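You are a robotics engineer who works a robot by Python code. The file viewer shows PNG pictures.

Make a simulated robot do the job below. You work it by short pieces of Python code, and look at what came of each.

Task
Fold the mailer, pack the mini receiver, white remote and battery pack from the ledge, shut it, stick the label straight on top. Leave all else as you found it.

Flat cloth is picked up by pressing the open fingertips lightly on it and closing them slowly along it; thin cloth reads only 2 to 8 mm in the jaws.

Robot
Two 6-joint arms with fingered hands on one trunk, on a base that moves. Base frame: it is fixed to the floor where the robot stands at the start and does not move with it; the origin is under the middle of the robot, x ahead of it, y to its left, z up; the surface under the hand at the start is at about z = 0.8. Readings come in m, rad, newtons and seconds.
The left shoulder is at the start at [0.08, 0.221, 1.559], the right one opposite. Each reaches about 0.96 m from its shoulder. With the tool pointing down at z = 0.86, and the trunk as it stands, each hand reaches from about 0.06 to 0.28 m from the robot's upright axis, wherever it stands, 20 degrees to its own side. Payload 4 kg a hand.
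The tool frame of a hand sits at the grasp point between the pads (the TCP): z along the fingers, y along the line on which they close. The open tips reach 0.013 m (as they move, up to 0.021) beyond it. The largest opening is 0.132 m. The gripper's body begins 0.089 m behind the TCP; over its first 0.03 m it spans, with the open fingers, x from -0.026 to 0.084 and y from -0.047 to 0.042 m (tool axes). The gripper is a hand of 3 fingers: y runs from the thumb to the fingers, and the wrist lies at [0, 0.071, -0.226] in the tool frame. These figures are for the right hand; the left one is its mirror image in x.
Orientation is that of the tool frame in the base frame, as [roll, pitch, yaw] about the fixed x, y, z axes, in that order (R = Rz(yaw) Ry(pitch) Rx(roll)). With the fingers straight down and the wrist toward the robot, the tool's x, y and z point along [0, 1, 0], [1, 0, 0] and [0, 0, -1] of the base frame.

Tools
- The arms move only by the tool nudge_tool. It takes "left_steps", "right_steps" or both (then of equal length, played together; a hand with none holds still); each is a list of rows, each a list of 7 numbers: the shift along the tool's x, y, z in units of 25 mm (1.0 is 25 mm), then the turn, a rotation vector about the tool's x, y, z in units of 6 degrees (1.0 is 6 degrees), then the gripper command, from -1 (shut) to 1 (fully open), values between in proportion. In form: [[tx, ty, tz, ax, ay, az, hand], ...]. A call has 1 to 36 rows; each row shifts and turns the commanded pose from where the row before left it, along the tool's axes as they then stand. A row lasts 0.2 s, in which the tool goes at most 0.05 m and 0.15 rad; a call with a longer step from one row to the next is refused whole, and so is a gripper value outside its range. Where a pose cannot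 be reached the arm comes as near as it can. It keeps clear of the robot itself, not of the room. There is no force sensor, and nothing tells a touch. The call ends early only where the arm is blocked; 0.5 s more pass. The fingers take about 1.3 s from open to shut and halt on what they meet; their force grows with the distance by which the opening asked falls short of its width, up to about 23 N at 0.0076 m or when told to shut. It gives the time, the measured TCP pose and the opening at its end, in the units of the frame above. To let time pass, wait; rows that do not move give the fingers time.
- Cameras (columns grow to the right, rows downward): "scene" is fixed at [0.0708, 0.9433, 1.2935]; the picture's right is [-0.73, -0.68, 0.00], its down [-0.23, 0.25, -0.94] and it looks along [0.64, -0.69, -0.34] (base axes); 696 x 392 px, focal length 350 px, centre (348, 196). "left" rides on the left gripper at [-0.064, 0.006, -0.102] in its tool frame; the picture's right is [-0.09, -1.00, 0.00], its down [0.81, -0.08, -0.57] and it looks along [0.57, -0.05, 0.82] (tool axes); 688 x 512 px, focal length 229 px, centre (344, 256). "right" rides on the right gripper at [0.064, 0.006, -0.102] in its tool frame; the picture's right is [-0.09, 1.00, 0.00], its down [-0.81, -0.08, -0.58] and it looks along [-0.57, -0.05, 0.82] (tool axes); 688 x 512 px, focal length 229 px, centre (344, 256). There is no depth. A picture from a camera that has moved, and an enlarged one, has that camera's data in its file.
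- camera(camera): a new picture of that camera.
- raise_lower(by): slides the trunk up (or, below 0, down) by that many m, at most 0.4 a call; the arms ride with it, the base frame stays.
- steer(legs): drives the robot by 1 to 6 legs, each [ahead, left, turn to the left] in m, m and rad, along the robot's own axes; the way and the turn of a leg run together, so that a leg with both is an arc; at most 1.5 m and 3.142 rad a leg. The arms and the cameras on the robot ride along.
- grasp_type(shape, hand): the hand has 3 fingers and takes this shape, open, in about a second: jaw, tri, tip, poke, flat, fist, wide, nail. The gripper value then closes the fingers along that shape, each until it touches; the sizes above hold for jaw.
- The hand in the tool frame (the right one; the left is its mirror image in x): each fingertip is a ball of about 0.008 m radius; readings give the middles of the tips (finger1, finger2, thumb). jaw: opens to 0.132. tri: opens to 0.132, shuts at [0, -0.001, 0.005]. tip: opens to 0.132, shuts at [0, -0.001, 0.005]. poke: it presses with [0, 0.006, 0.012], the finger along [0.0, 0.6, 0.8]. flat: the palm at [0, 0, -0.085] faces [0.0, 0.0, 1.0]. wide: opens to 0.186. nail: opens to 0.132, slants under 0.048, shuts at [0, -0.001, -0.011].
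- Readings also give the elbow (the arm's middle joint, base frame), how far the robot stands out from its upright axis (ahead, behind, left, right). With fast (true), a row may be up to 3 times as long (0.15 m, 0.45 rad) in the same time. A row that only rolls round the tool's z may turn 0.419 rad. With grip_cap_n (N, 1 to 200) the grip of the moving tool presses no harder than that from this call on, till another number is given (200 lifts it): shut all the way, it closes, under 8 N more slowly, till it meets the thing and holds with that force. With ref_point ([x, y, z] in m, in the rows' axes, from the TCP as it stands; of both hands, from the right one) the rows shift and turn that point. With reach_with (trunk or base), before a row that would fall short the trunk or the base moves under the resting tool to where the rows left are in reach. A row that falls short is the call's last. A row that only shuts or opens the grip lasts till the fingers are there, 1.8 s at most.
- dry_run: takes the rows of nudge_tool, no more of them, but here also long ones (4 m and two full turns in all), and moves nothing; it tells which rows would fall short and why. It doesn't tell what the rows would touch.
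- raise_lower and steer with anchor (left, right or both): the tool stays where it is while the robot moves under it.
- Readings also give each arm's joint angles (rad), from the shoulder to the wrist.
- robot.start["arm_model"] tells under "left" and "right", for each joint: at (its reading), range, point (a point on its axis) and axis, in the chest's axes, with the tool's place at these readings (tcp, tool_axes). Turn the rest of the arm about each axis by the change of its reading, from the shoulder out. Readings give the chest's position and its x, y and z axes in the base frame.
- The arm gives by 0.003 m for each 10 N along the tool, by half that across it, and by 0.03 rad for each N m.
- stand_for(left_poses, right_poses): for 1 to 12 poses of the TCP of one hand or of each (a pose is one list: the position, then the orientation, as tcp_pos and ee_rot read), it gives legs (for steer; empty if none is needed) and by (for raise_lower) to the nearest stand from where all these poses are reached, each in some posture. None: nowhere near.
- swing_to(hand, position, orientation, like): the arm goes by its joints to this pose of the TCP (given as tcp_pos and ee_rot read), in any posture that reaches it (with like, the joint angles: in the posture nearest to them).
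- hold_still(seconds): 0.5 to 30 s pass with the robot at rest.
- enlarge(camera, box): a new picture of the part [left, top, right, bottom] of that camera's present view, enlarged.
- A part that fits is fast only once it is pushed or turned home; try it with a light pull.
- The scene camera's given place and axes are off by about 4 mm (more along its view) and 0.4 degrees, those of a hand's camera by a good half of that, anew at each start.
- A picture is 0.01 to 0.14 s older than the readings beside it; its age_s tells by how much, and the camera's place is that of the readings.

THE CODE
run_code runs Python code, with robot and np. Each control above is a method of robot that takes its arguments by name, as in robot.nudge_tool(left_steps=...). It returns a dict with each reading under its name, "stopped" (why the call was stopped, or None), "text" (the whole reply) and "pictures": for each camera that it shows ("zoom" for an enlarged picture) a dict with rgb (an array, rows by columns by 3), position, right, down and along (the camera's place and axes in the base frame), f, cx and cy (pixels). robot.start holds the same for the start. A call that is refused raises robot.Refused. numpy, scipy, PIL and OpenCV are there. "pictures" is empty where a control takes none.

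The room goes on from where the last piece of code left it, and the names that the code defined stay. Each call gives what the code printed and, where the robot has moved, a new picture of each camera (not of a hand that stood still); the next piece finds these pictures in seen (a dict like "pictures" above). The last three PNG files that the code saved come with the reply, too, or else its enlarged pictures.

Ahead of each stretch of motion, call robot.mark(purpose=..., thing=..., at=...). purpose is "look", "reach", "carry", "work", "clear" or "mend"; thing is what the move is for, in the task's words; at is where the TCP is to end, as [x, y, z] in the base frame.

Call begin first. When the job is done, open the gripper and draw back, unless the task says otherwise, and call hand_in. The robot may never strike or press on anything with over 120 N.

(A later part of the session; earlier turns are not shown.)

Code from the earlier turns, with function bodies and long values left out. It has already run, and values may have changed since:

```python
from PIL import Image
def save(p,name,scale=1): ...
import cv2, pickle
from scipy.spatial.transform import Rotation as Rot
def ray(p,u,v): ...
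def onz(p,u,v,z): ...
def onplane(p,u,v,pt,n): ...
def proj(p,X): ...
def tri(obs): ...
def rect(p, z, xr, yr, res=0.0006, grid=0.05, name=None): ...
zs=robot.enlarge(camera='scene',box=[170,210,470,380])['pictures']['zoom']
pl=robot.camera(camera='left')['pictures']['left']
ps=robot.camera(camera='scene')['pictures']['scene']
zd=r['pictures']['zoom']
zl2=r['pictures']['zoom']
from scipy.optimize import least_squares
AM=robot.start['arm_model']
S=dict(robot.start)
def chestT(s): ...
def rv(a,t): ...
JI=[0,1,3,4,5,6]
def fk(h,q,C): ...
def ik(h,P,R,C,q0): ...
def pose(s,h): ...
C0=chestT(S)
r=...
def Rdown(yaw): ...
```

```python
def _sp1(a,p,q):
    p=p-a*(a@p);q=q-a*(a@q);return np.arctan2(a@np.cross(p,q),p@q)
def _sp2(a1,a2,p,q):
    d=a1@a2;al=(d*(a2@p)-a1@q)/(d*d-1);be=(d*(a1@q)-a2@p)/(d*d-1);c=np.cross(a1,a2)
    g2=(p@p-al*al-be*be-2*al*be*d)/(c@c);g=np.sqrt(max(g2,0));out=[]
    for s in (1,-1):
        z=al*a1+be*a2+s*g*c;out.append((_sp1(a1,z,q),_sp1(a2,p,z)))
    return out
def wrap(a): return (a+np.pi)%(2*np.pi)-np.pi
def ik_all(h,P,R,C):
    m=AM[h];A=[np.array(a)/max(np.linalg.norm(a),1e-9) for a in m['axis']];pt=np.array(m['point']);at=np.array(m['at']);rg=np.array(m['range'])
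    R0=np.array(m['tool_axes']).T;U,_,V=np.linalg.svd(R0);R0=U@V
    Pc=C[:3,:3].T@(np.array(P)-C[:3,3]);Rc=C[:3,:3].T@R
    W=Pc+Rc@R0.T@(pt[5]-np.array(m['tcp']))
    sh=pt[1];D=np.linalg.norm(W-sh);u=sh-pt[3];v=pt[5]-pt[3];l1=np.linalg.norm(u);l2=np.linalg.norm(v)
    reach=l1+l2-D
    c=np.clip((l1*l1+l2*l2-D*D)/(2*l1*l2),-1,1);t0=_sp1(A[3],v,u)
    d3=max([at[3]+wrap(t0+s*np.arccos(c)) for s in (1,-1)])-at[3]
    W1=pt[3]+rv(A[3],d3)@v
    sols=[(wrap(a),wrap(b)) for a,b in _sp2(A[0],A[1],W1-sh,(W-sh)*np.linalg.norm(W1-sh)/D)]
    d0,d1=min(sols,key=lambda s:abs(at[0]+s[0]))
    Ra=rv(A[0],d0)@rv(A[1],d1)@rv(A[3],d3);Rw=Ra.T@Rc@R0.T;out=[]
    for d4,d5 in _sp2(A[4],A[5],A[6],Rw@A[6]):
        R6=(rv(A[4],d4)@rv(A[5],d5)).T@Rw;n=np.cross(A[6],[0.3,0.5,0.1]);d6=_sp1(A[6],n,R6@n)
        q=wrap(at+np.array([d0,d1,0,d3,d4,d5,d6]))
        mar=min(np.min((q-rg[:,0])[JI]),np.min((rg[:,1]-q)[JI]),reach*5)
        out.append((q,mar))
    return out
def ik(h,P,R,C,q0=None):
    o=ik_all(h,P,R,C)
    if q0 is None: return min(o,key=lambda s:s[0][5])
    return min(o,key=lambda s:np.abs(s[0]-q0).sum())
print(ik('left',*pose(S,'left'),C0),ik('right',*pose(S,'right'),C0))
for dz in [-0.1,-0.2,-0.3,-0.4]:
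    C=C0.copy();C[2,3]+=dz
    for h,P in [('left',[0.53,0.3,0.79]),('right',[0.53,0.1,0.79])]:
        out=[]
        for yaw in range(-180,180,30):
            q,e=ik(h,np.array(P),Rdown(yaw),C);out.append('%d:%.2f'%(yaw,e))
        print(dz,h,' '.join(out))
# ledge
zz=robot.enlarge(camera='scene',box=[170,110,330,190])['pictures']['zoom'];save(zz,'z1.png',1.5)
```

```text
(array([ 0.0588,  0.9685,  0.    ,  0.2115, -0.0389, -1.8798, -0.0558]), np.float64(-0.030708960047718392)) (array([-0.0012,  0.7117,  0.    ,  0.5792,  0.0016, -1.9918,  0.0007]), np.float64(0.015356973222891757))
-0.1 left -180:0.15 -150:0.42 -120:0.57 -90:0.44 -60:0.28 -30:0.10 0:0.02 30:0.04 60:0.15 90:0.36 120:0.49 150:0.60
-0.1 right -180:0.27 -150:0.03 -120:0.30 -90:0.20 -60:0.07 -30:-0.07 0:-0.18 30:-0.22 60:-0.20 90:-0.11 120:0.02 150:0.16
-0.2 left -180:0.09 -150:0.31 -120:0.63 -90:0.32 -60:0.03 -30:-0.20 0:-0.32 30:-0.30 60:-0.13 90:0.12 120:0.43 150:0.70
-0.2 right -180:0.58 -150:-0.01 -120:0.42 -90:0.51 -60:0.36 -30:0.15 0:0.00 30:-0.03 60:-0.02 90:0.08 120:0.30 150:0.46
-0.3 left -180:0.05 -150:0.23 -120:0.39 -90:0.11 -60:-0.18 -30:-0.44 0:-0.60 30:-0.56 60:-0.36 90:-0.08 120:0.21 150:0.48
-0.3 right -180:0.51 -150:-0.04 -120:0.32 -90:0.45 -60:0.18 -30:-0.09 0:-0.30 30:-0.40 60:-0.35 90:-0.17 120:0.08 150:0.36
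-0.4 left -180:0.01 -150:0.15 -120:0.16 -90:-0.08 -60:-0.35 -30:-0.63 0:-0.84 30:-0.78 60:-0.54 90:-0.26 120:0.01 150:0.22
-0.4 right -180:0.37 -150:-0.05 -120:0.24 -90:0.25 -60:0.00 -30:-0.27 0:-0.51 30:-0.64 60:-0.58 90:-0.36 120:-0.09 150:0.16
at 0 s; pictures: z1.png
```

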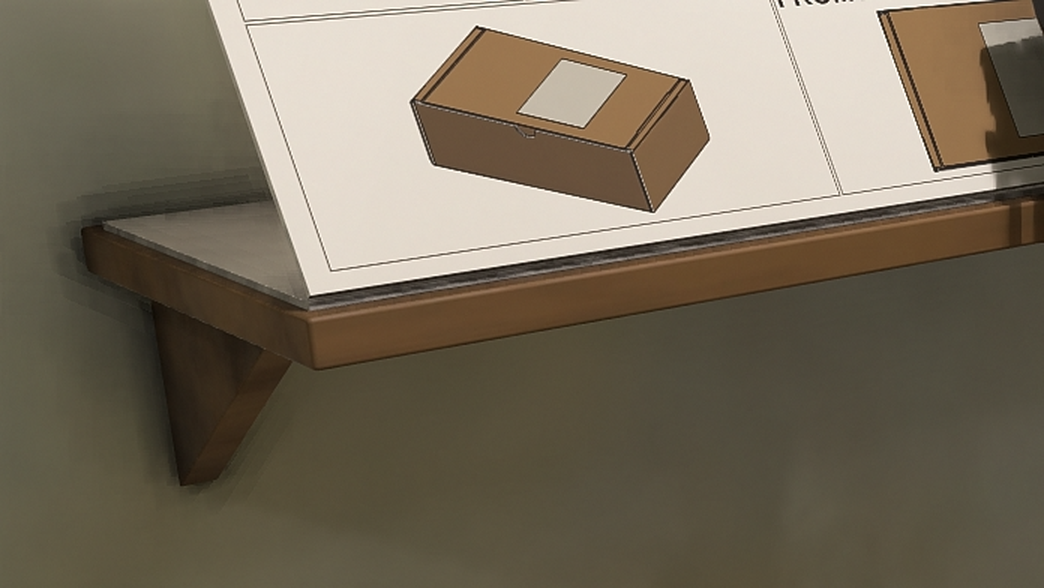

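```python
for off in [0,0.02]:
    nw=np.array([1,-0.077,0]);pw=np.array([0.905+off,0,0])
    B=onplane(zz,82/1.5,230/1.5,pw,nw);F=onz(zz,312/1.5,320/1.5,B[2]);F2=onz(zz,1040/1.5,198/1.5,B[2]);print(B,F,F2,(F-B)[:2],(F-F2)[:2])
    z2=robot.camera(camera='scene')['pictures']['scene']
    def zp(box,u,v,sc=1.5):
        w=box[2]-box[0];hh=box[3]-box[1];k=min(696/w,392/hh);return ((box[0]+box[2])/2+(u/sc-348)/k,(box[1]+box[3])/2+(v/sc-196)/k)
    bx=[355,80,455,135]
    for n,(u,v) in dict(rem1=(330,455),rem2=(412,443),rec1=(418,428),rec2=(592,410),blk1=(655,393),blk2=(832,365),edge=(900,400),edge2=(210,515)).items():
        print(n,onz(z2,*zp(bx,u,v),B[2]))
    for n,(u,v) in dict(sheetBL=(218,151),sheetTL=(173,20),sheetTR=(326,32)).items(): print(n,onz(z2,u,v,B[2]),onplane(z2,u,v,pw-[0.05,0,0],nw))
# open drawer
print(onz(zd,540/1.5,252/1.5,0.62),onz(zd,222/1.5,560/1.5,0.62))
```

```text
[0.9507 0.5934 1.1298] [0.7478 0.6081 1.1298] [0.7356 0.3006 1.1298] [-0.2029  0.0147] [0.0122 0.3075]
rem1 [0.7623 0.016  1.1298]
rem2 [ 0.7592 -0.023   1.1298]
rec1 [ 0.7783 -0.0527  1.1298]
rec2 [ 0.7614 -0.1291  1.1298]
blk1 [ 0.7702 -0.1822  1.1298]
blk2 [ 0.7663 -0.2964  1.1298]
edge [ 0.6982 -0.2235  1.1298]
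edge2 [0.7161 0.1329 1.1298]
sheetBL [0.7738 0.594  1.1298] [0.8961 0.5332 1.1014]
sheetTL [-1.3185  1.5296  1.1298] [0.9007 0.5931 1.3913]
sheetTR [-1.2298  2.1908  1.1298] [0.8687 0.178  1.3939]
[0.9701 0.5857 1.1262] [0.7628 0.6007 1.1262] [0.7503 0.2864 1.1262] [-0.2073  0.015 ] [0.0125 0.3143]
rem1 [ 0.7775 -0.0045  1.1262]
rem2 [ 0.7744 -0.0443  1.1262]
rec1 [ 0.7939 -0.0747  1.1262]
rec2 [ 0.7766 -0.1528  1.1262]
blk1 [ 0.7857 -0.207   1.1262]
blk2 [ 0.7817 -0.3238  1.1262]
edge [ 0.712  -0.2492  1.1262]
edge2 [0.7304 0.115  1.1262]
sheetBL [0.7893 0.5863 1.1262] [0.9153 0.5237 1.0969]
sheetTL [-1.3491  1.5425  1.1262] [0.92   0.5849 1.3935]
sheetTR [-1.2585  2.2183  1.1262] [0.8873 0.1601 1.3962]
[0.312  0.0152 0.62  ] [0.3421 0.3756 0.62  ]
at 0 s; pictures: none, as the robot has not moved
```

```python
def Rz(d): return rv([0,0,1],np.radians(d))
def Rx(d): return rv([1,0,0],np.radians(d))
def Ry(d): return rv([0,1,0],np.radians(d))
def ori(yaw,fwd=0,lft=0):
    # tool z leans 'fwd' deg toward +u and 'lft' deg toward +v
    return Ry(-fwd)@Rx(lft)@Rdown(yaw)
class Box:
    def __init__(s,x,y,ang,z=0.780): s.o=np.array([x,y,z]);s.ang=ang;s.R=Rz(ang)
    def p(s,u,v,w): return s.o+s.R@np.array([u,v,w])
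    def pose(s,p,R): return s.p(*p),s.R@R
    def inv(s,X): return (np.asarray(X)-s.o)@s.R
B0=Box(0.573,0.333,3.6);B=Box(0.51,0.20,3.6)
keys=[('L cloth','left',(np.array([0.69,0.60,0.79]),ori(125,25,15))),('R slide','right',B0.pose((0.02,-0.06,0.013),ori(-90,15)))]
for h,s in [('left',1),('right',-1)]:
    keys+=[(h[0]+' front',h,B.pose((-0.13,s*0.05,0.01),ori(180,25))),(h[0]+' ear',h,B.pose((0.11,s*0.18,0.01),ori(90*s,0,-25*s))),(h[0]+' earP0',h,B.pose((0.12,s*0.12,0.05),ori(90*s,-15))),
     (h[0]+' earP1',h,B.pose((0.03,s*0.12,0.05),ori(90*s,65))),(h[0]+' side',h,B.pose((0,s*0.26,0.01),ori(90*s,0,-25*s))),(h[0]+' sideP',h,B.pose((0,s*0.12,0.03),ori(90*s,15))),(h[0]+' hold',h,B.pose((0,s*0.05,0.013),ori(90*s,10)))]
print(' '*12,' '.join('%8s'%k[0] for k in keys))
for turn in [0,10,20]:
  for dz in [-0.15,-0.2,-0.25]:
    T=np.eye(4);T[:3,:3]=Rz(turn);C=T@C0;C[2,3]+=dz
    print('%3d %6.2f  '%(turn,dz),' '.join('%8.2f'%max(m for q,m in ik_all(h,*ps,C)) for n,h,ps in keys))
```

```text
L cloth  R slide  l front    l ear  l earP0  l earP1   l side  l sideP   l hold  r front    r ear  r earP0  r earP1   r side  r sideP   r hold
  0  -0.15      -0.10    -0.11    -0.04    -0.18     0.00     0.78     0.00     0.32     0.41     0.68    -0.00    -0.18     0.63     0.42     0.67     0.43
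  0  -0.20       0.04     0.02    -0.08    -0.04     0.12     0.75    -0.09     0.22     0.30     0.69     0.14    -0.07     0.83     0.38     0.75     0.58
  0  -0.25       0.16     0.14    -0.10     0.07     0.02     0.67    -0.19     0.11     0.19     0.69     0.28     0.03     0.81     0.32     0.63     0.70
 10  -0.15      -0.20     0.06     0.08    -0.30    -0.15     0.70    -0.09     0.38     0.45     0.77     0.15    -0.01     0.74     0.40     0.82     0.58
 10  -0.20      -0.07     0.19     0.01    -0.16    -0.04     0.84     0.01     0.27     0.34     0.75     0.30     0.11     0.87     0.33     0.73     0.74
 10  -0.25       0.05     0.31    -0.03    -0.04     0.06     0.74    -0.11     0.17     0.24     0.68     0.45     0.22     0.71     0.27     0.61     0.67
 20  -0.15      -0.34     0.22     0.10    -0.44    -0.32     0.60    -0.20     0.43     0.50     0.74     0.29     0.16     0.84     0.33     0.84     0.74
 20  -0.20      -0.21     0.36     0.03    -0.31    -0.21     0.80    -0.06     0.32     0.39     0.68     0.45     0.29     0.78     0.27     0.72     0.77
 20  -0.25      -0.09     0.49    -0.01    -0.19    -0.12     0.83    -0.00     0.22     0.28     0.61     0.42     0.29     0.62     0.21     0.59     0.64
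at 0 s; pictures: none, as the robot has not moved
```

```python
from scipy.spatial.transform import Slerp
CMD={h:pose(S,h) for h in ['left','right']}
GR={'left':0.132,'right':0.132}
WMAX={'left':0.132,'right':0.132}
LOG=[]
def seg(A,Bp,n=None,v=0.04,w=0.13,ease=False):
    (P0_,R0_,g0),(P1,R1,g1)=A,Bp
    d=np.linalg.norm(P1-P0_);r=Rot.from_matrix(R0_.T@R1).as_rotvec()
    if n is None: n=max(1,int(np.ceil(max(d/v,np.linalg.norm(r)/w)*(1.25 if ease else 1)-1e-6)))
    out=[]
    for i in range(1,n+1):
        t=i/n
        if ease:
            a=0.2;vm=1/(1-a)
            t=vm*t*t/(2*a) if t<a else (1-vm*(1-t)**2/(2*a) if t>1-a else vm*(t-a/2))
        out.append((P0_+(P1-P0_)*t,R0_@Rot.from_rotvec(r*t).as_matrix(),g0+(g1-g0)*t))
    return out
def path(h,wps,start=None):
    # wps: (P,R,g,dict)
    cur=start or (*CMD[h],GR[h]);out=[]
    for wp in wps:
        P,R,g=wp[:3];kw=wp[3] if len(wp)>3 else {}
        nx=(cur[0] if P is None else np.array(P,float),cur[1] if R is None else R,cur[2] if g is None else g)
        out+=seg(cur,nx,**kw);cur=nx
    return out
def torows(h,pts,start=None):
    P,R=start or CMD[h];rows=[]
    for P1,R1,g in pts:
        rows.append([*map(float,R.T@(P1-P)/0.025),*map(float,Rot.from_matrix(R.T@R1).as_rotvec()/np.radians(6)),float(np.clip(2*g/WMAX[h]-1,-1,1))]);P,R=P1,R1
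    return rows
def check(h,pts,C=None,q=None,verbose=True):
    C=chestT(S) if C is None else C;q=np.array(S[h+'_joint angles']) if q is None else q;ms=[];js=[]
    for P,R,g in pts:
        q1,m=ik(h,P,R,C,q);ms.append(m);js.append(np.abs(q1-q).max());q=q1
    if verbose: print(h,'rows',len(pts),'min margin %.2f at %d'%(min(ms),int(np.argmin(ms))),'max dq %.2f'%max(js),'q end',q.round(2))
    return min(ms),q
def upd(r):
    global S
    S=dict(S);S.update({k:v for k,v in r.items() if k not in('pictures',)})
def rep(hs=('left','right')):
    for h in hs:
        P,R=pose(S,h);print(h,'P',P,'err mm',((P-CMD[h][0])*1000).round(1),'rot deg',np.degrees(Rot.from_matrix(R@CMD[h][1].T).as_rotvec()).round(1),'w',S[h+'_gripper_width'])
PIC=[]
def run(left=None,right=None,**kw):
    pl={h:list(p) for h,p in (('left',left),('right',right)) if p}
    n=max(len(p) for p in pl.values())
    for h in pl: pl[h]+=[pl[h][-1]]*(n-len(pl[h]))
    k=int(np.ceil(n/36));sz=int(np.ceil(n/k))
    for i in range(0,n,sz):
        r=robot.nudge_tool(**{h+'_steps':torows(h,pl[h][i:i+sz]) for h in pl},**kw);upd(r);LOG.append(r['text'])
        for h in pl:
            e=pl[h][i:i+sz][-1];CMD[h]=(e[0],e[1]);GR[h]=e[2]
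        if r['stopped']:
            print('STOPPED',r['stopped']);print(r['text']);rep(pl)
            for h in pl: CMD[h]=pose(S,h)
            raise RuntimeError('stopped')
    rep(pl);return r
def dry(left=None,right=None):
    r=robot.dry_run(**{h+'_steps':torows(h,p) for h,p in (('left',left),('right',right)) if p});print(r['text'])
DZ=0.22
pL,RL=B0.pose((0.035,0.06,0.05+DZ),ori(90,12))
L=path('left',[(pL,RL,0.08,dict(n=30,ease=True))])
Rr=path('right',[([0.50,-0.17,1.02],ori(70,18),0.10,dict(n=12)),([0.44,-0.08,1.07],ori(130,25),0.07,dict(n=9)),([0.40,0.0,1.09],ori(183.6,25),0.046,dict(n=9))])
check('left',L);check('right',Rr);dry(L,Rr)
```

```text
left rows 30 min margin -0.09 at 12 max dq 0.16 q end [ 0.47  0.43  0.    1.36  0.75 -1.85  1.27]
right rows 30 min margin -0.14 at 4 max dq 0.15 q end [-0.93 -0.27  0.    2.18 -0.87 -1.16 -2.25]
left hand would fall short: row 6, 7, 8, 10, 12, 14, 17 (row 6: joint 5 at its end (1 is at the shoulder); short by 0.007 m and 0.07 rad; another posture of the arm reaches the last pose; with reach_with the robot looks for a place from which the rows are in reach)
right hand would fall short: row 1, 2, 3, 4, 5, 6, 7, 8, 9, 10, 11, 12 (row 1: joint 5 at its end (1 is at the shoulder); short by 0.011 m and 0.105 rad; another posture of the arm reaches the last pose; with reach_with the robot looks for a place from which the rows are in reach)
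left fingertips at the last pose, as now bent (base frame): [[0.609, 0.47, 1.051], [0.586, 0.468, 1.046], [0.606, 0.32, 1.05]]
right fingertips at the last pose, as now bent (base frame): [[0.334, -0.017, 1.055], [0.333, 0.007, 1.054], [0.467, 0.005, 1.119]]
at 0 s; pictures: scene
```

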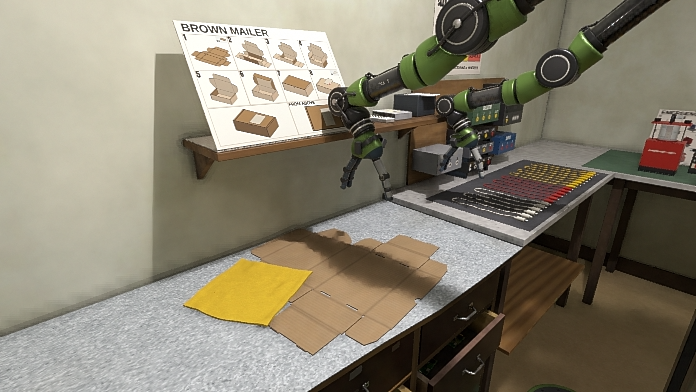

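```python
def jpath(h,wps,n,start=None,C=None,q0=None,qs=None):
    C=chestT(S) if C is None else C
    cur=start or (*CMD[h],GR[h]);q=ik(h,cur[0],cur[1],C,np.array(S[h+'_joint angles']) if q0 is None else q0)[0]
    Q=[np.r_[q,cur[2]]]
    for i,(P,R,g) in enumerate(wps):
        q=ik(h,np.array(P,float),R,C,q if qs is None or qs[i] is None else np.array(qs[i]))[0];Q.append(np.r_[q,Q[-1][-1] if g is None else g])
    Q=np.array(Q);d=np.r_[0,np.cumsum(np.linalg.norm(np.diff(Q[:,:7],axis=0),axis=1)+1e-6)];d/=d[-1]
    from scipy.interpolate import PchipInterpolator
    f=PchipInterpolator(d,Q);out=[]
    for i in range(1,n+1):
        t=i/n;a=0.15;vm=1/(1-a);t=vm*t*t/(2*a) if t<a else (1-vm*(1-t)**2/(2*a) if t>1-a else vm*(t-a/2))
        x=f(t);P,R,_=fk(h,x[:7],C);U,_,V=np.linalg.svd(R);out.append((P,U@V,x[7]))
    out[-1]=(np.array(wps[-1][0],float),wps[-1][1],out[-1][2])
    return out
def steps(h,pts,start=None):
    r=np.array(torows(h,pts,start));return np.linalg.norm(r[:,:3],axis=1).max()*0.025,np.linalg.norm(r[:,3:6],axis=1).max()*np.radians(6)
L=jpath('left',[(pL,RL,0.08)],30)
Rr=jpath('right',[([0.40,0.0,1.09],ori(183.6,25),0.046)],30)
check('left',L);check('right',Rr);print(steps('left',L),steps('right',Rr))
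for i in range(0,30,3): print(L[i][0],Rr[i][0],fk('right',ik('right',*Rr[i][:2],C0)[0],C0)[2][5])
dry(L,Rr)
```

```text
left rows 30 min margin -0.00 at 0 max dq 0.07 q end [ 0.47  0.43  0.    1.36  0.75 -1.85  1.27]
right rows 30 min margin 0.02 at 0 max dq 0.09 q end [-0.93 -0.27  0.    2.18 -0.87 -1.16 -2.25]
(np.float64(0.008243848062496275), np.float64(0.07179969699024535)) (np.float64(0.019516555225649067), np.float64(0.1354023898504736))
[0.6394 0.258  0.9863] [ 0.6002 -0.2184  0.942 ] [ 0.67   -0.2183  1.1679]
[0.6478 0.2698 0.9841] [ 0.6074 -0.1864  0.9326] [ 0.6564 -0.1833  1.1639]
[0.6587 0.2915 0.983 ] [ 0.6078 -0.1292  0.9242] [ 0.6235 -0.1256  1.1601]
[0.6644 0.3133 0.985 ] [ 0.5923 -0.0759  0.9247] [ 0.5802 -0.0754  1.1608]
[0.6648 0.3341 0.9898] [ 0.5636 -0.032   0.9324] [ 0.5289 -0.035   1.1663]
[0.6603 0.353  0.9973] [ 0.5269 -0.0011  0.9467] [ 0.4719 -0.0057  1.1766]
[0.6513 0.369  1.0072] [0.4878 0.0156 0.9682] [0.4116 0.0117 1.1919]
[0.6383 0.3817 1.0196] [0.4517 0.0192 0.9985] [0.3507 0.0172 1.2122]
[0.6218 0.3906 1.0343] [0.4217 0.0124 1.0401] [0.2915 0.0109 1.2374]
[0.6072 0.3946 1.0473] [0.4032 0.0023 1.0811] [ 0.2487 -0.0013  1.2599]
every row is in reach
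left fingertips at the last pose, as now bent (base frame): [[0.609, 0.47, 1.051], [0.585, 0.468, 1.046], [0.606, 0.32, 1.05]]
right fingertips at the last pose, as now bent (base frame): [[0.334, -0.017, 1.055], [0.333, 0.007, 1.054], [0.468, 0.004, 1.119]]
at 0 s; pictures: scene
```

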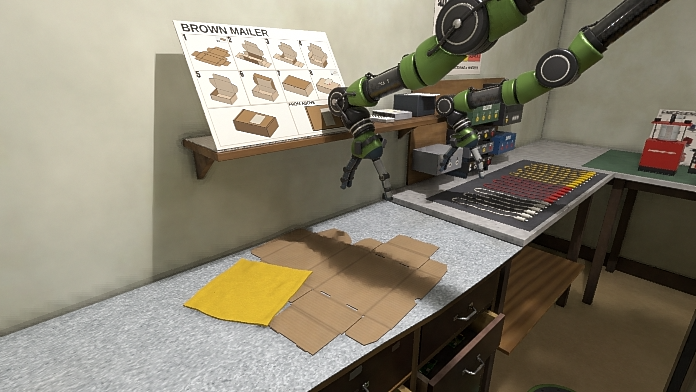

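```python
def spheres(h,P,R,g,C=None,q=None):
    sx=1 if h=='right' else -1;t=g/2+0.0085
    L=[(0,0.071,-0.226,0.05),(0,0.035,-0.183,0.04),(0,0,-0.125,0.047),(0.064,0.006,-0.112,0.024)]
    for x,s in ((0.012,1),(-0.012,1),(0,-1)):
        L+=[(x,s*t,0.005,0.008),(x,s*t,-0.008,0.009),(x,s*t,-0.022,0.011),(x,s*(t*0.75+0.009),-0.04,0.012),(x,s*(t+0.035)/2,-0.058,0.012),(x,s*(t*0.25+0.026),-0.075,0.013),(x,s*0.033,-0.092,0.014)]
    A=np.array(L);A[:,0]*=sx;out=np.c_[A[:,:3]@R.T+P,A[:,3]]
    C=chestT(S) if C is None else C
    pts=fk(h,ik(h,P,R,C,q if q is not None else np.array(S[h+'_joint angles']))[0],C)[2]
    fa=[np.r_[pts[5]+(pts[3]-pts[5])*a,0.045+0.02*a] for a in np.linspace(0.15,1,7)]
    return np.r_[out,fa]
def ledge_clear(sp):
    xf=0.715+0.06*sp[:,1];dx=np.maximum(xf-sp[:,0],0);dz=np.maximum(np.maximum(1.10-sp[:,2],sp[:,2]-1.13),0)
    return (np.hypot(dx,dz)-sp[:,3]).min()
def pair_clear(a,b): return (np.linalg.norm(a[:,None,:3]-b[None,:,:3],axis=2)-a[:,None,3]-b[None,:,3]).min()
def clear(left=None,right=None,C=None):
    pl={'left':list(left or [(*CMD['left'],GR['left'])]),'right':list(right or [(*CMD['right'],GR['right'])])};n=max(map(len,pl.values()));o=[]
    for i in range(n):
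        sp={h:spheres(h,*pl[h][min(i,len(pl[h])-1)],C=C) for h in pl}
        o.append([ledge_clear(sp['left']),ledge_clear(sp['right']),pair_clear(sp['left'],sp['right']),(sp['left'][:,2]-sp['left'][:,3]).min(),(sp['right'][:,2]-sp['right'][:,3]).min()])
    o=np.array(o);print('clear ledgeL,ledgeR,pair,zL,zR',o.min(0).round(3),'at',o.argmin(0));return o
L=jpath('left',[([0.615,0.33,1.01],ori(45,12),0.105),(pL,RL,0.08)],30)
o=clear(L,Rr);print(o[:12,0]);check('left',L);print(steps('left',L))
C2=C0.copy();C2[2,3]-=DZ
for k in range(5):
    d=DZ*k/4;Ck=C0.copy();Ck[2,3]-=d
    clear([(pL-[0,0,d],RL,0.08)],[(Rr[-1][0]-[0,0,d],Rr[-1][1],0.046)],Ck)
```

```text
clear ledgeL,ledgeR,pair,zL,zR [ 0.029 -0.     0.171  0.964  0.892] at [ 0  0 22  7  8]
[0.0286 0.0287 0.0292 0.0304 0.0329 0.0364 0.0408 0.0454 0.0506 0.0566 0.0583 0.0599]
left rows 30 min margin -0.05 at 16 max dq 0.08 q end [ 0.47  0.43  0.    1.36  0.75 -1.85  1.27]
(np.float64(0.00783286581617318), np.float64(0.09396769716297408))
clear ledgeL,ledgeR,pair,zL,zR [0.081 0.277 0.198 1.035 1.064] at [0 0 0 0 0]
clear ledgeL,ledgeR,pair,zL,zR [0.072 0.282 0.198 0.98  1.009] at [0 0 0 0 0]
clear ledgeL,ledgeR,pair,zL,zR [0.079 0.297 0.198 0.925 0.954] at [0 0 0 0 0]
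clear ledgeL,ledgeR,pair,zL,zR [0.109 0.315 0.198 0.87  0.899] at [0 0 0 0 0]
clear ledgeL,ledgeR,pair,zL,zR [0.146 0.336 0.198 0.815 0.844] at [0 0 0 0 0]
at 0 s; pictures: none, as the robot has not moved
```

```python
L=jpath('left',[([0.62,0.33,1.0],ori(45,17),0.105),(pL,RL,0.08)],30);check('left',L);clear(L,Rr)
robot.mark(purpose='reach',thing='mailer',at=[float(x) for x in pL-[0,0,DZ]])
upd(robot.grasp_type(shape='nail',hand='right'))
print(S['right_fingertips'],S['right_tcp_pos'])
run(L,Rr)
def trunk(by,anchor=None):
    z0=S['chest position'][2]
    r=robot.raise_lower(by=by,**({'anchor':anchor} if anchor else {}));upd(r);print('trunk',r['stopped'],S['chest position'])
    for h in CMD:
        if anchor not in (h,'both'): CMD[h]=(CMD[h][0]+[0,0,by],CMD[h][1])
    rep()
trunk(-DZ)
print(LOG[-1]);print(S['right_fingertips'],S['left_fingertips'])
```

```text
left rows 30 min margin -0.00 at 0 max dq 0.08 q end [ 0.47  0.43  0.    1.36  0.75 -1.85  1.27]
clear ledgeL,ledgeR,pair,zL,zR [ 0.028 -0.     0.171  0.945  0.892] at [ 1  0 22  9  8]
[[0.0115, 0.0746, 0.0046], [-0.013, 0.0736, 0.0056], [0.0, -0.0751, 0.004]] [0.5992, -0.2204, 0.9429]
left P [0.6008 0.3951 1.0533] err mm [-3.4  0.   3.3] rot deg [-0.1  0.   0.1] w 0.0811
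right P [0.4    0.0001 1.0895] err mm [ 0.   0.1 -0.5] rot deg [-0.1 -0.1  0.2] w 0.0462
trunk None [0.0027, 0.0012, 1.3395]
left P [0.6019 0.3956 0.8353] err mm [-2.3  0.5  5.3] rot deg [-0.1  0.   0.1] w 0.0811
right P [0.3977 0.0005 0.8712] err mm [-2.3  0.5  1.2] rot deg [-0.1 -0.1  0.2] w 0.0462
clock: 8.1
left_tcp_pos: [0.6008, 0.3951, 1.0533]
left_ee_rot: [-3.14, 0.209, -3.076]
left_gripper_width: 0.0811
left_shape: jaw
left_fingertips: [[-0.0118, 0.0479, 0.0047], [0.0119, 0.0478, 0.0044], [-0.0002, -0.0488, 0.0051]]
left_joint angles: [0.476, 0.414, 0.0, 1.401, 0.75, -1.864, 1.288]
left_elbow: [0.2445, 0.3072, 1.2293]
right_tcp_pos: [0.4, 0.0001, 1.0895]
right_ee_rot: [-2.705, -0.029, -1.511]
right_gripper_width: 0.0462
right_shape: nail
right_fingertips: [[0.012, 0.031, -0.0108], [-0.0116, 0.0314, -0.0111], [-0.0009, -0.0322, -0.0125]]
right_joint angles: [-0.944, -0.284, 0.0, 2.192, -0.883, -1.166, -2.241]
right_elbow: [0.0412, -0.2749, 1.1875]
left joints allow a turn about the tool's z of: [0.175, -1.745]
right joints allow a turn about the tool's z of: [1.222, -0.524]
trunk travel left (down, up): [-0.811, 0.029]
robot x, y, heading: [-0.0012, 0.0012, 0.003]
stands out: [0.663, 0.29, 0.527, 0.356]
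chest position: [0.0017, 0.0012, 1.5592]
chest axes: [[1.0, 0.0, -0.0018], [0.0, 1.0, -0.0008], [0.0018, 0.0008, 1.0]]
[[0.012, 0.031, -0.0108], [-0.0116, 0.0314, -0.0111], [-0.0009, -0.0322, -0.0125]] [[-0.0118, 0.0479, 0.0047], [0.0119, 0.0478, 0.0044], [-0.0002, -0.0488, 0.0051]]
at 11 s; pictures: scene, right, left
```

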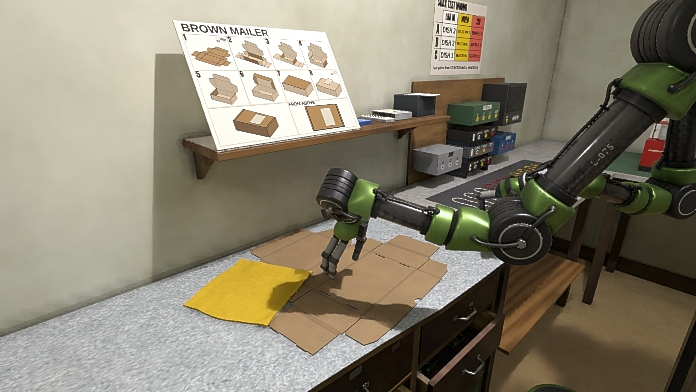

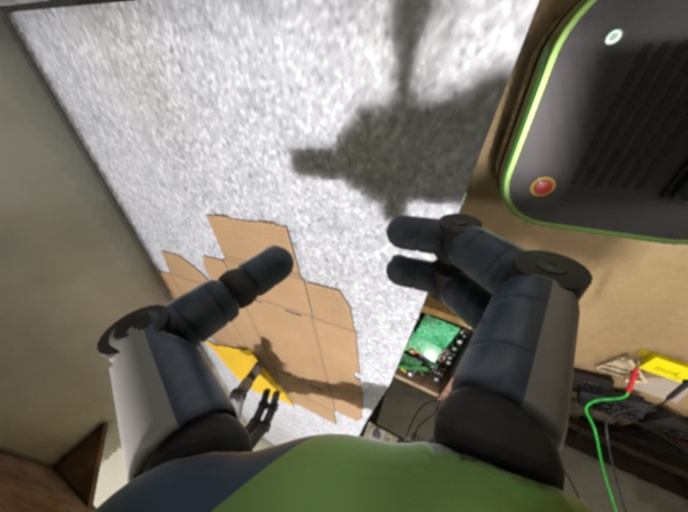

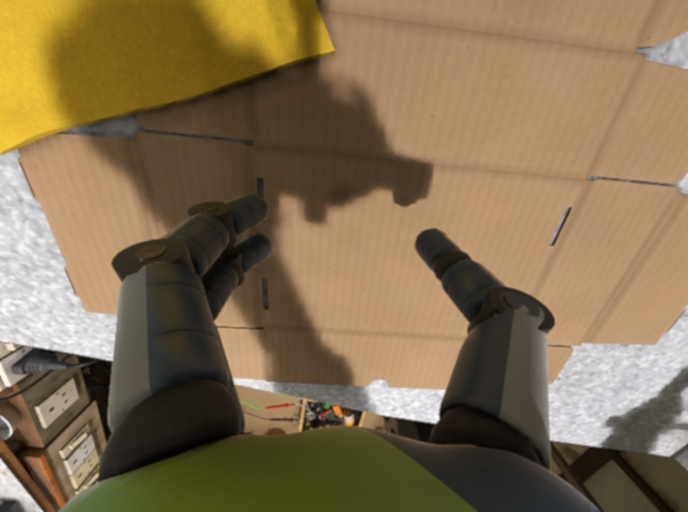

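```python
for h in CMD: CMD[h]=(pose(S,h)[0],CMD[h][1])
def cam(c): return robot.camera(camera=c)['pictures'][c]
def zoom(c,box,name=None,sc=1.5):
    p=robot.enlarge(camera=c,box=box)['pictures']['zoom']
    if name: save(p,name,sc)
    return p
def sideview(p,h,x0,name=None):
    P,R=pose(S,h);res=0.0003
    zs_=np.arange(-0.11,0.03,res);ys=np.arange(-0.09,0.09,res);Z,Y=np.meshgrid(zs_,ys,indexing='ij')
    X=np.stack([np.full_like(Z,x0),Y,Z],-1)@R.T+P;uv=proj(p,X).astype('float32')
    im=np.ascontiguousarray(cv2.remap(np.asarray(p['rgb']).astype('uint8'),uv[...,0]-.5,uv[...,1]-.5,cv2.INTER_CUBIC))
    for z in np.arange(-0.1,0.03,0.02): r=int((z+0.11)/res);cv2.line(im,(0,r),(600,r),(0,0,255),1);cv2.putText(im,'%.2f'%z,(2,r-2),0,0.4,(255,0,0),1)
    for y in np.arange(-0.08,0.09,0.02): c=int((y+0.09)/res);cv2.line(im,(c,0),(c,600),(0,0,255),1);cv2.putText(im,'%.2f'%y,(c+2,10),0,0.4,(255,0,0),1)
    return im
pl1=cam('left');pr1=cam('right')
Image.fromarray(np.vstack([np.hstack([sideview(pl1,'left',0),sideview(pl1,'left',-0.012)]),np.hstack([sideview(pr1,'right',0),sideview(pr1,'right',0.012)])])).save('a.png')
zoom('scene',[345,85,445,140],'b.png');zoom('scene',[290,165,410,290],'c.png',2)
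```

```text
at 11 s; pictures: a.png, b.png, c.png
```

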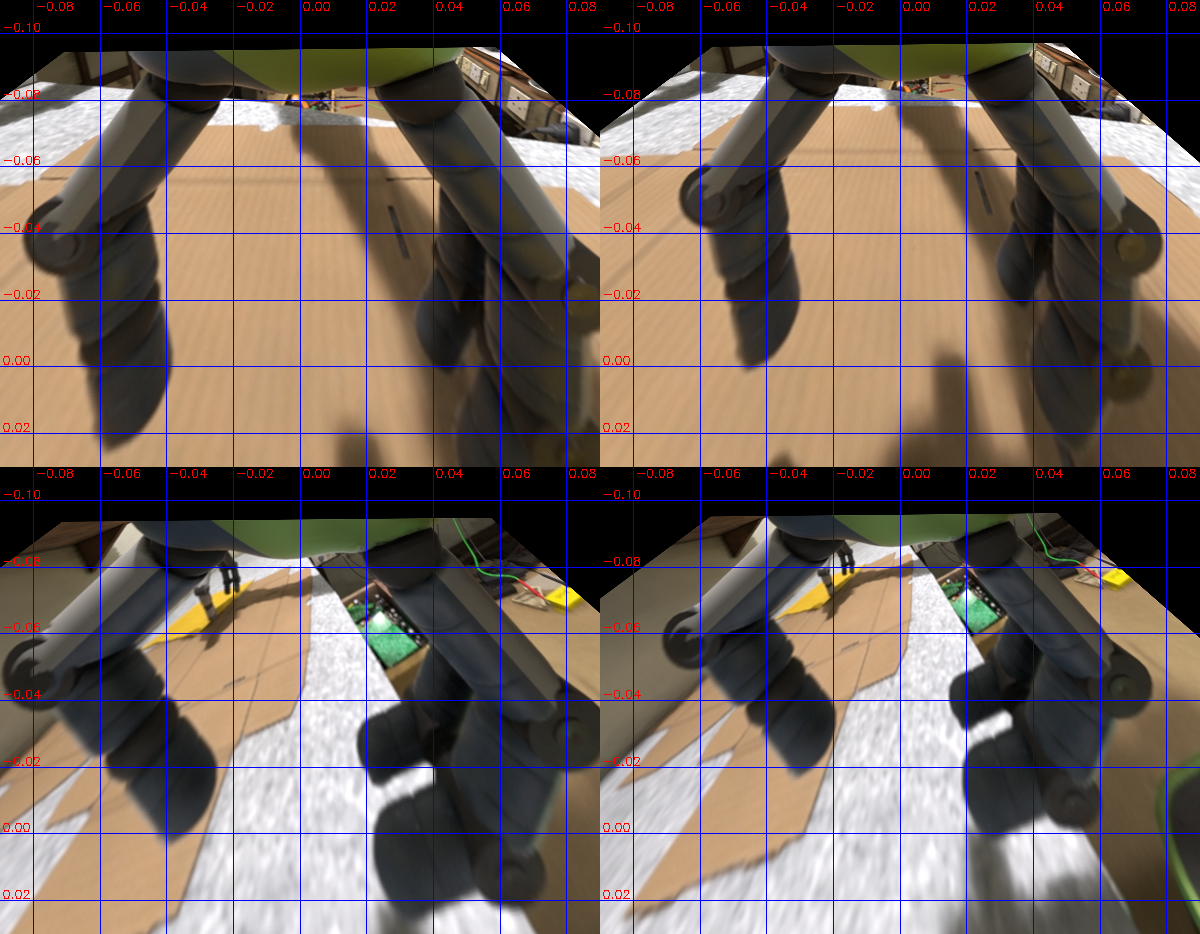

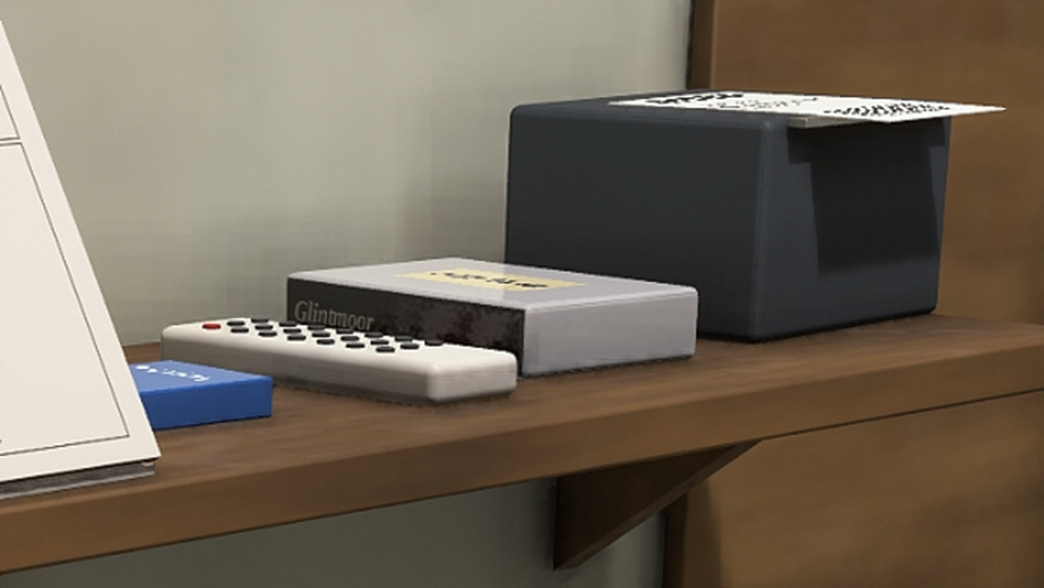

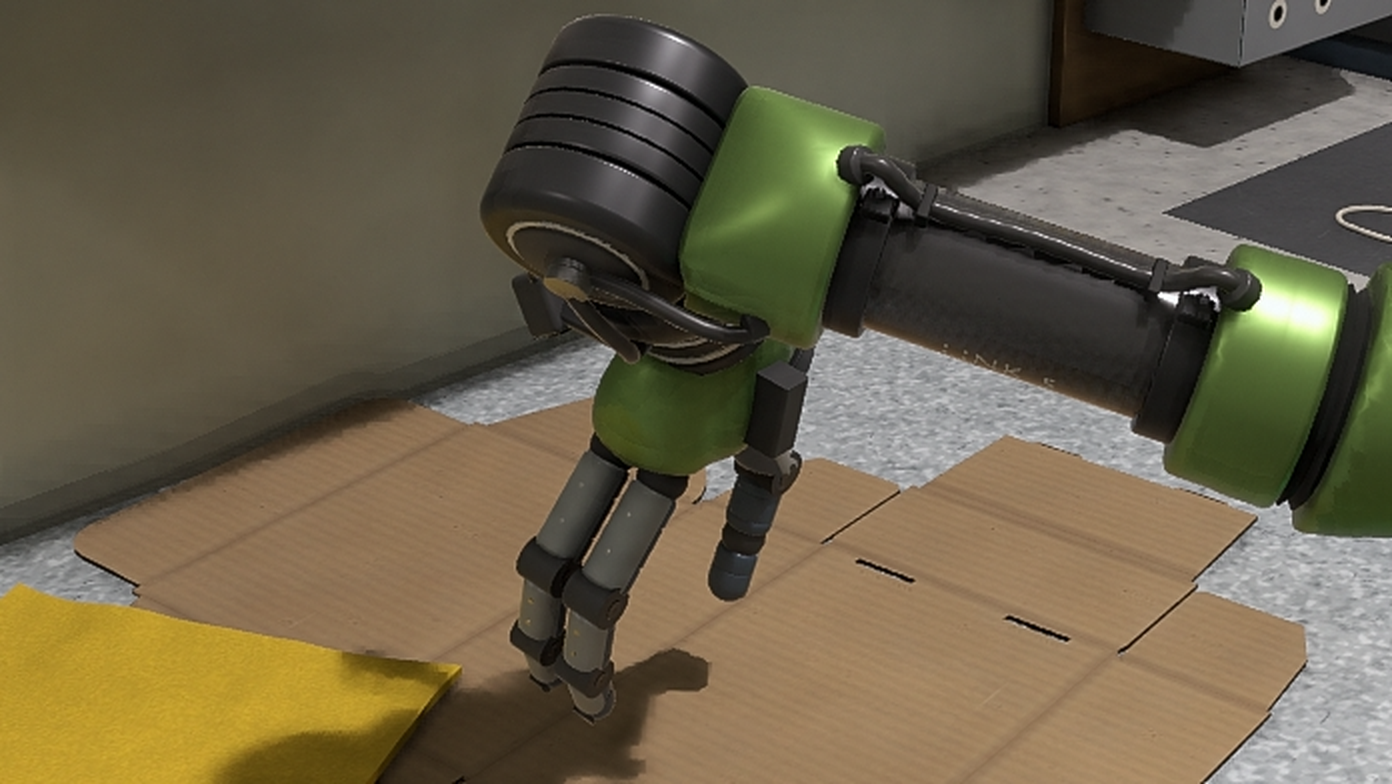

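```python
zoom('right',[230,190,500,330],'a.png');zoom('scene',[315,235,375,285],'b.png')
rect(pl1,0.78,(0.38,0.80),(0.05,0.65),res=0.0005,name='c.png')
```

```text
at 11 s; pictures: a.png, b.png, c.png
```

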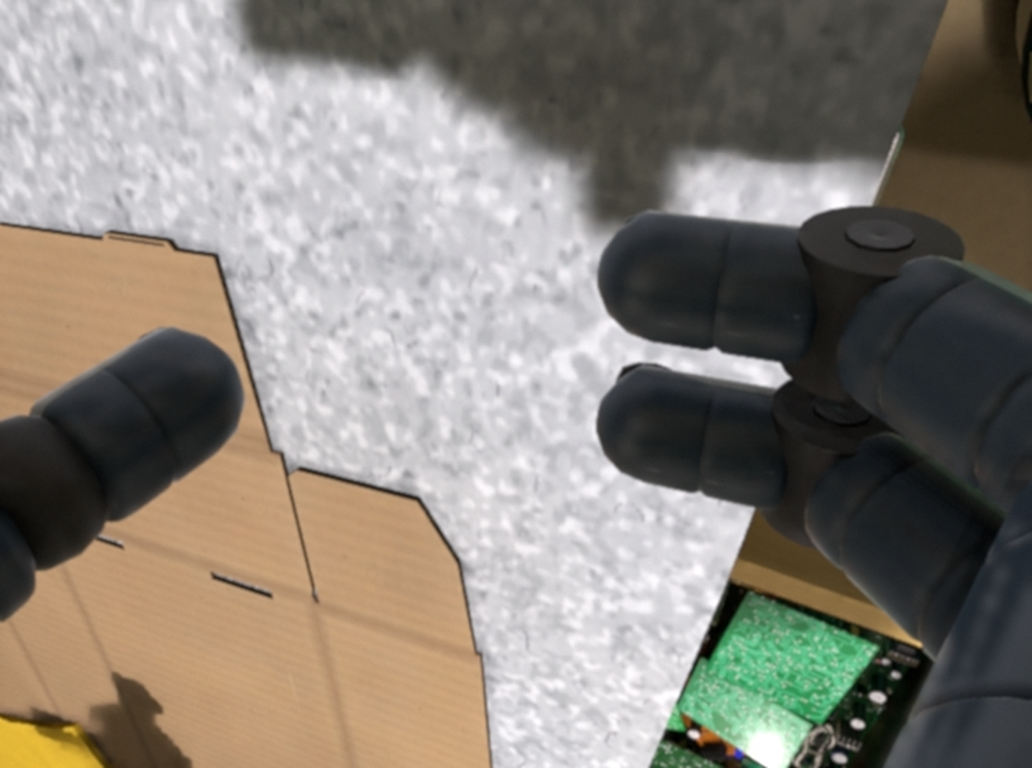

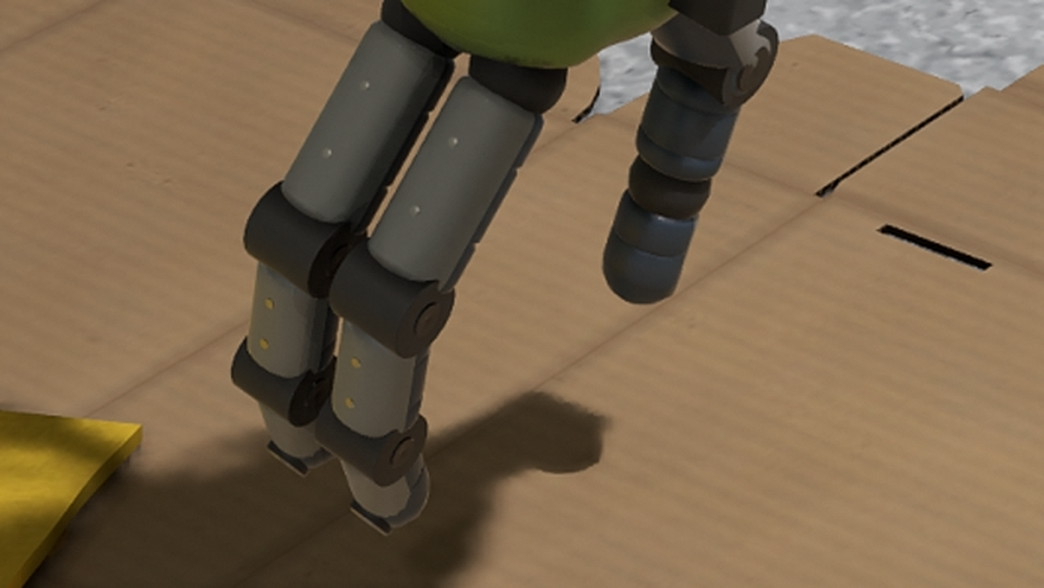

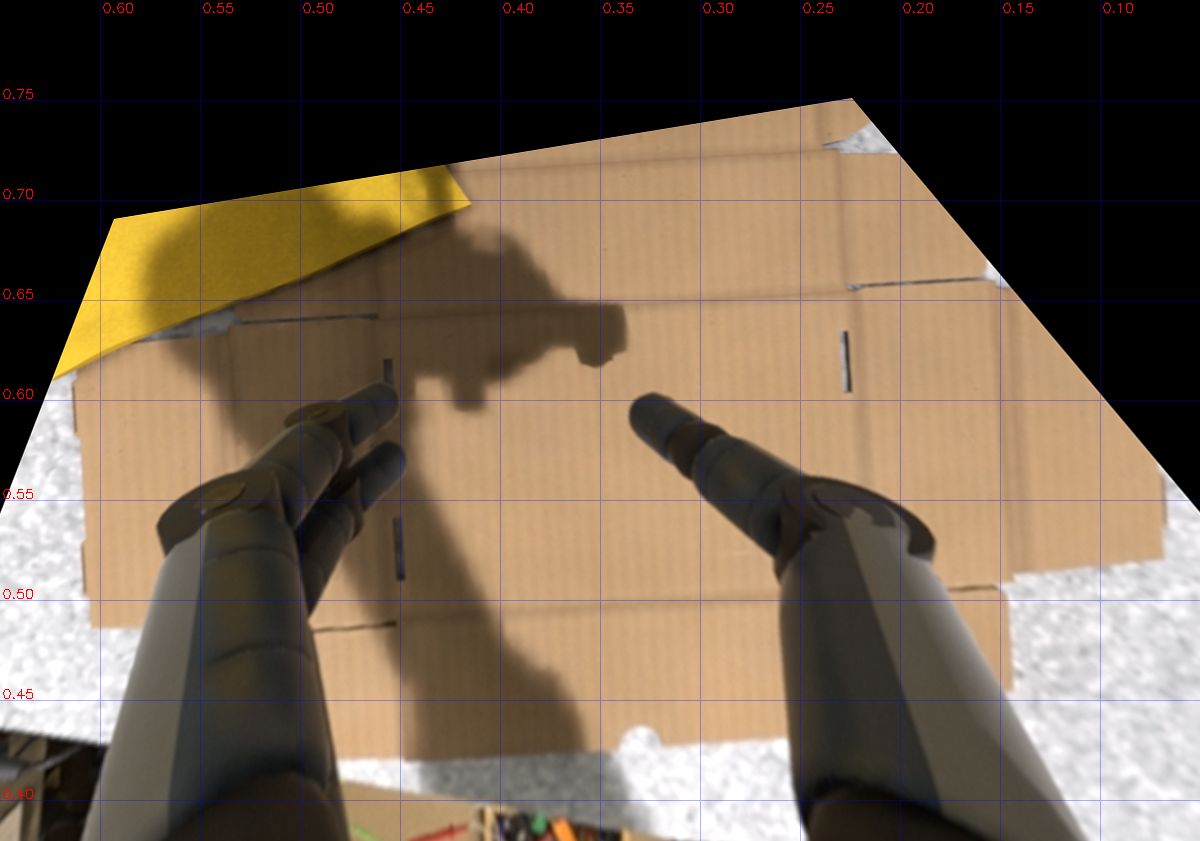

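```python
B0=Box(0.572,0.338,3.5,0.779)
pL,RL=B0.pose((0.03,0.05,0.012),ori(90,8))
L=path('left',[(pL+[0,0,0.012],RL,0.08,dict(n=3)),(pL,RL,0.08,dict(n=3))]);check('left',L)
robot.mark(purpose='reach',thing='mailer',at=[float(x) for x in pL])
run(L);print(S['left_fingertips'])
```

```text
left rows 6 min margin 0.16 at 0 max dq 0.07 q end [ 0.45  0.45  0.    1.22  0.71 -1.79  1.25]
left P [0.5968 0.3898 0.7937] err mm [-2.1  0.1  2.7] rot deg [ 0.7 -0.   0.2] w 0.0803
[[-0.0118, 0.0479, 0.0047], [0.0119, 0.0478, 0.0044], [-0.0002, -0.0488, 0.0051]]
at 13 s; pictures: scene, left
```

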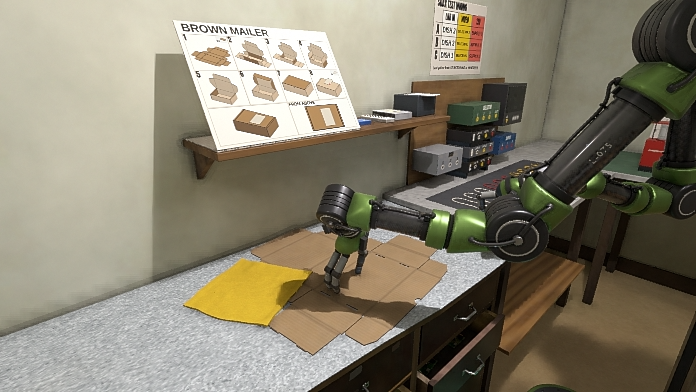

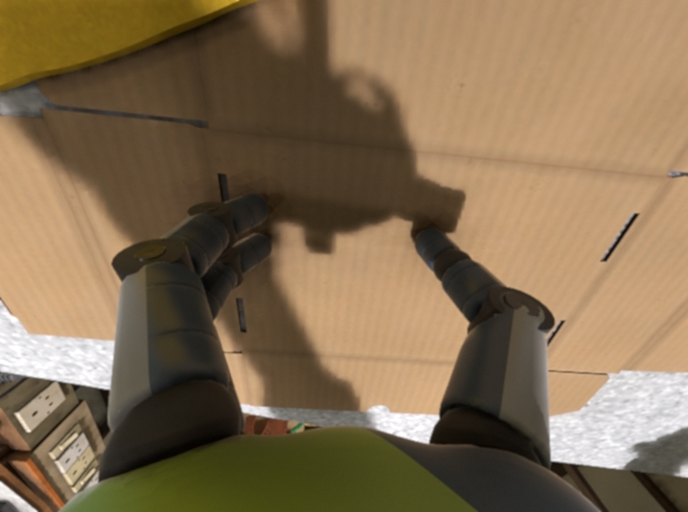

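```python
print(LOG[-1]);zoom('scene',[315,255,375,300],'b.png');pl2=cam('left')
```

```text
clock: 13.0
left_tcp_pos: [0.5968, 0.3898, 0.7937]
left_ee_rot: [3.129, 0.141, -3.079]
left_gripper_width: 0.0803
left_shape: jaw
left_fingertips: [[-0.0118, 0.0479, 0.0047], [0.0119, 0.0478, 0.0044], [-0.0002, -0.0488, 0.0051]]
left_joint angles: [0.454, 0.429, 0.0, 1.265, 0.703, -1.806, 1.258]
left_elbow: [0.2541, 0.3029, 1.0127]
right_tcp_pos: [0.397, -0.0005, 0.871]
right_ee_rot: [-2.701, -0.031, -1.512]
right_gripper_width: 0.0462
right_shape: nail
right_fingertips: [[0.012, 0.031, -0.0108], [-0.0116, 0.0314, -0.0111], [-0.0009, -0.0322, -0.0125]]
right_joint angles: [-0.942, -0.284, 0.0, 2.19, -0.883, -1.164, -2.241]
right_elbow: [0.0351, -0.2768, 0.9683]
left joints allow a turn about the tool's z of: [0.349, -1.745]
trunk travel left (down, up): [-0.591, 0.249]
robot x, y, heading: [-0.0012, 0.0012, 0.003]
stands out: [0.669, 0.29, 0.519, 0.356]
chest position: [0.0012, 0.0013, 1.3381]
chest axes: [[1.0, 0.0, -0.001], [0.0, 1.0, -0.0001], [0.001, 0.0001, 1.0]]
at 13 s; pictures: b.png
```

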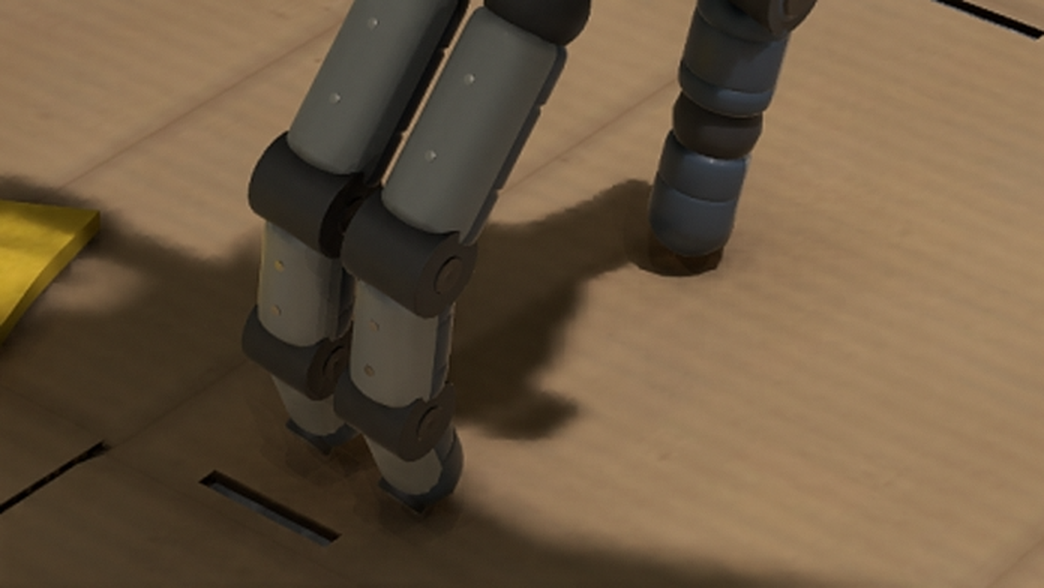

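```python
B1=Box(0.525,0.20,0,0.779)
def slidepose(t):
    b=Box(*(B0.o[:2]+(B1.o[:2]-B0.o[:2])*t),B0.ang+(B1.ang-B0.ang)*t,0.779)
    return b.pose((0.03,0.05,0.0125),ori(90,8,1))
L=path('left',[(*slidepose(0.25),0.08,dict(n=6))]);check('left',L+[(*slidepose(1),0.08)])
robot.mark(purpose='work',thing='mailer',at=[float(x) for x in slidepose(1)[0]])
run(L)
rect(zoom('scene',[170,210,470,380]),0.78,(0.33,1.0),(-0.12,0.8),res=0.0009,name='b.png')
```

```text
left rows 7 min margin 0.21 at 3 max dq 0.24 q end [ 0.21  0.21  0.    1.58  0.71 -1.76  1.46]
left P [0.5882 0.3556 0.795 ] err mm [0.3 0.8 3.5] rot deg [ 0.2 -0.3 -0.1] w 0.0731
at 15 s; pictures: scene, left, b.png
```

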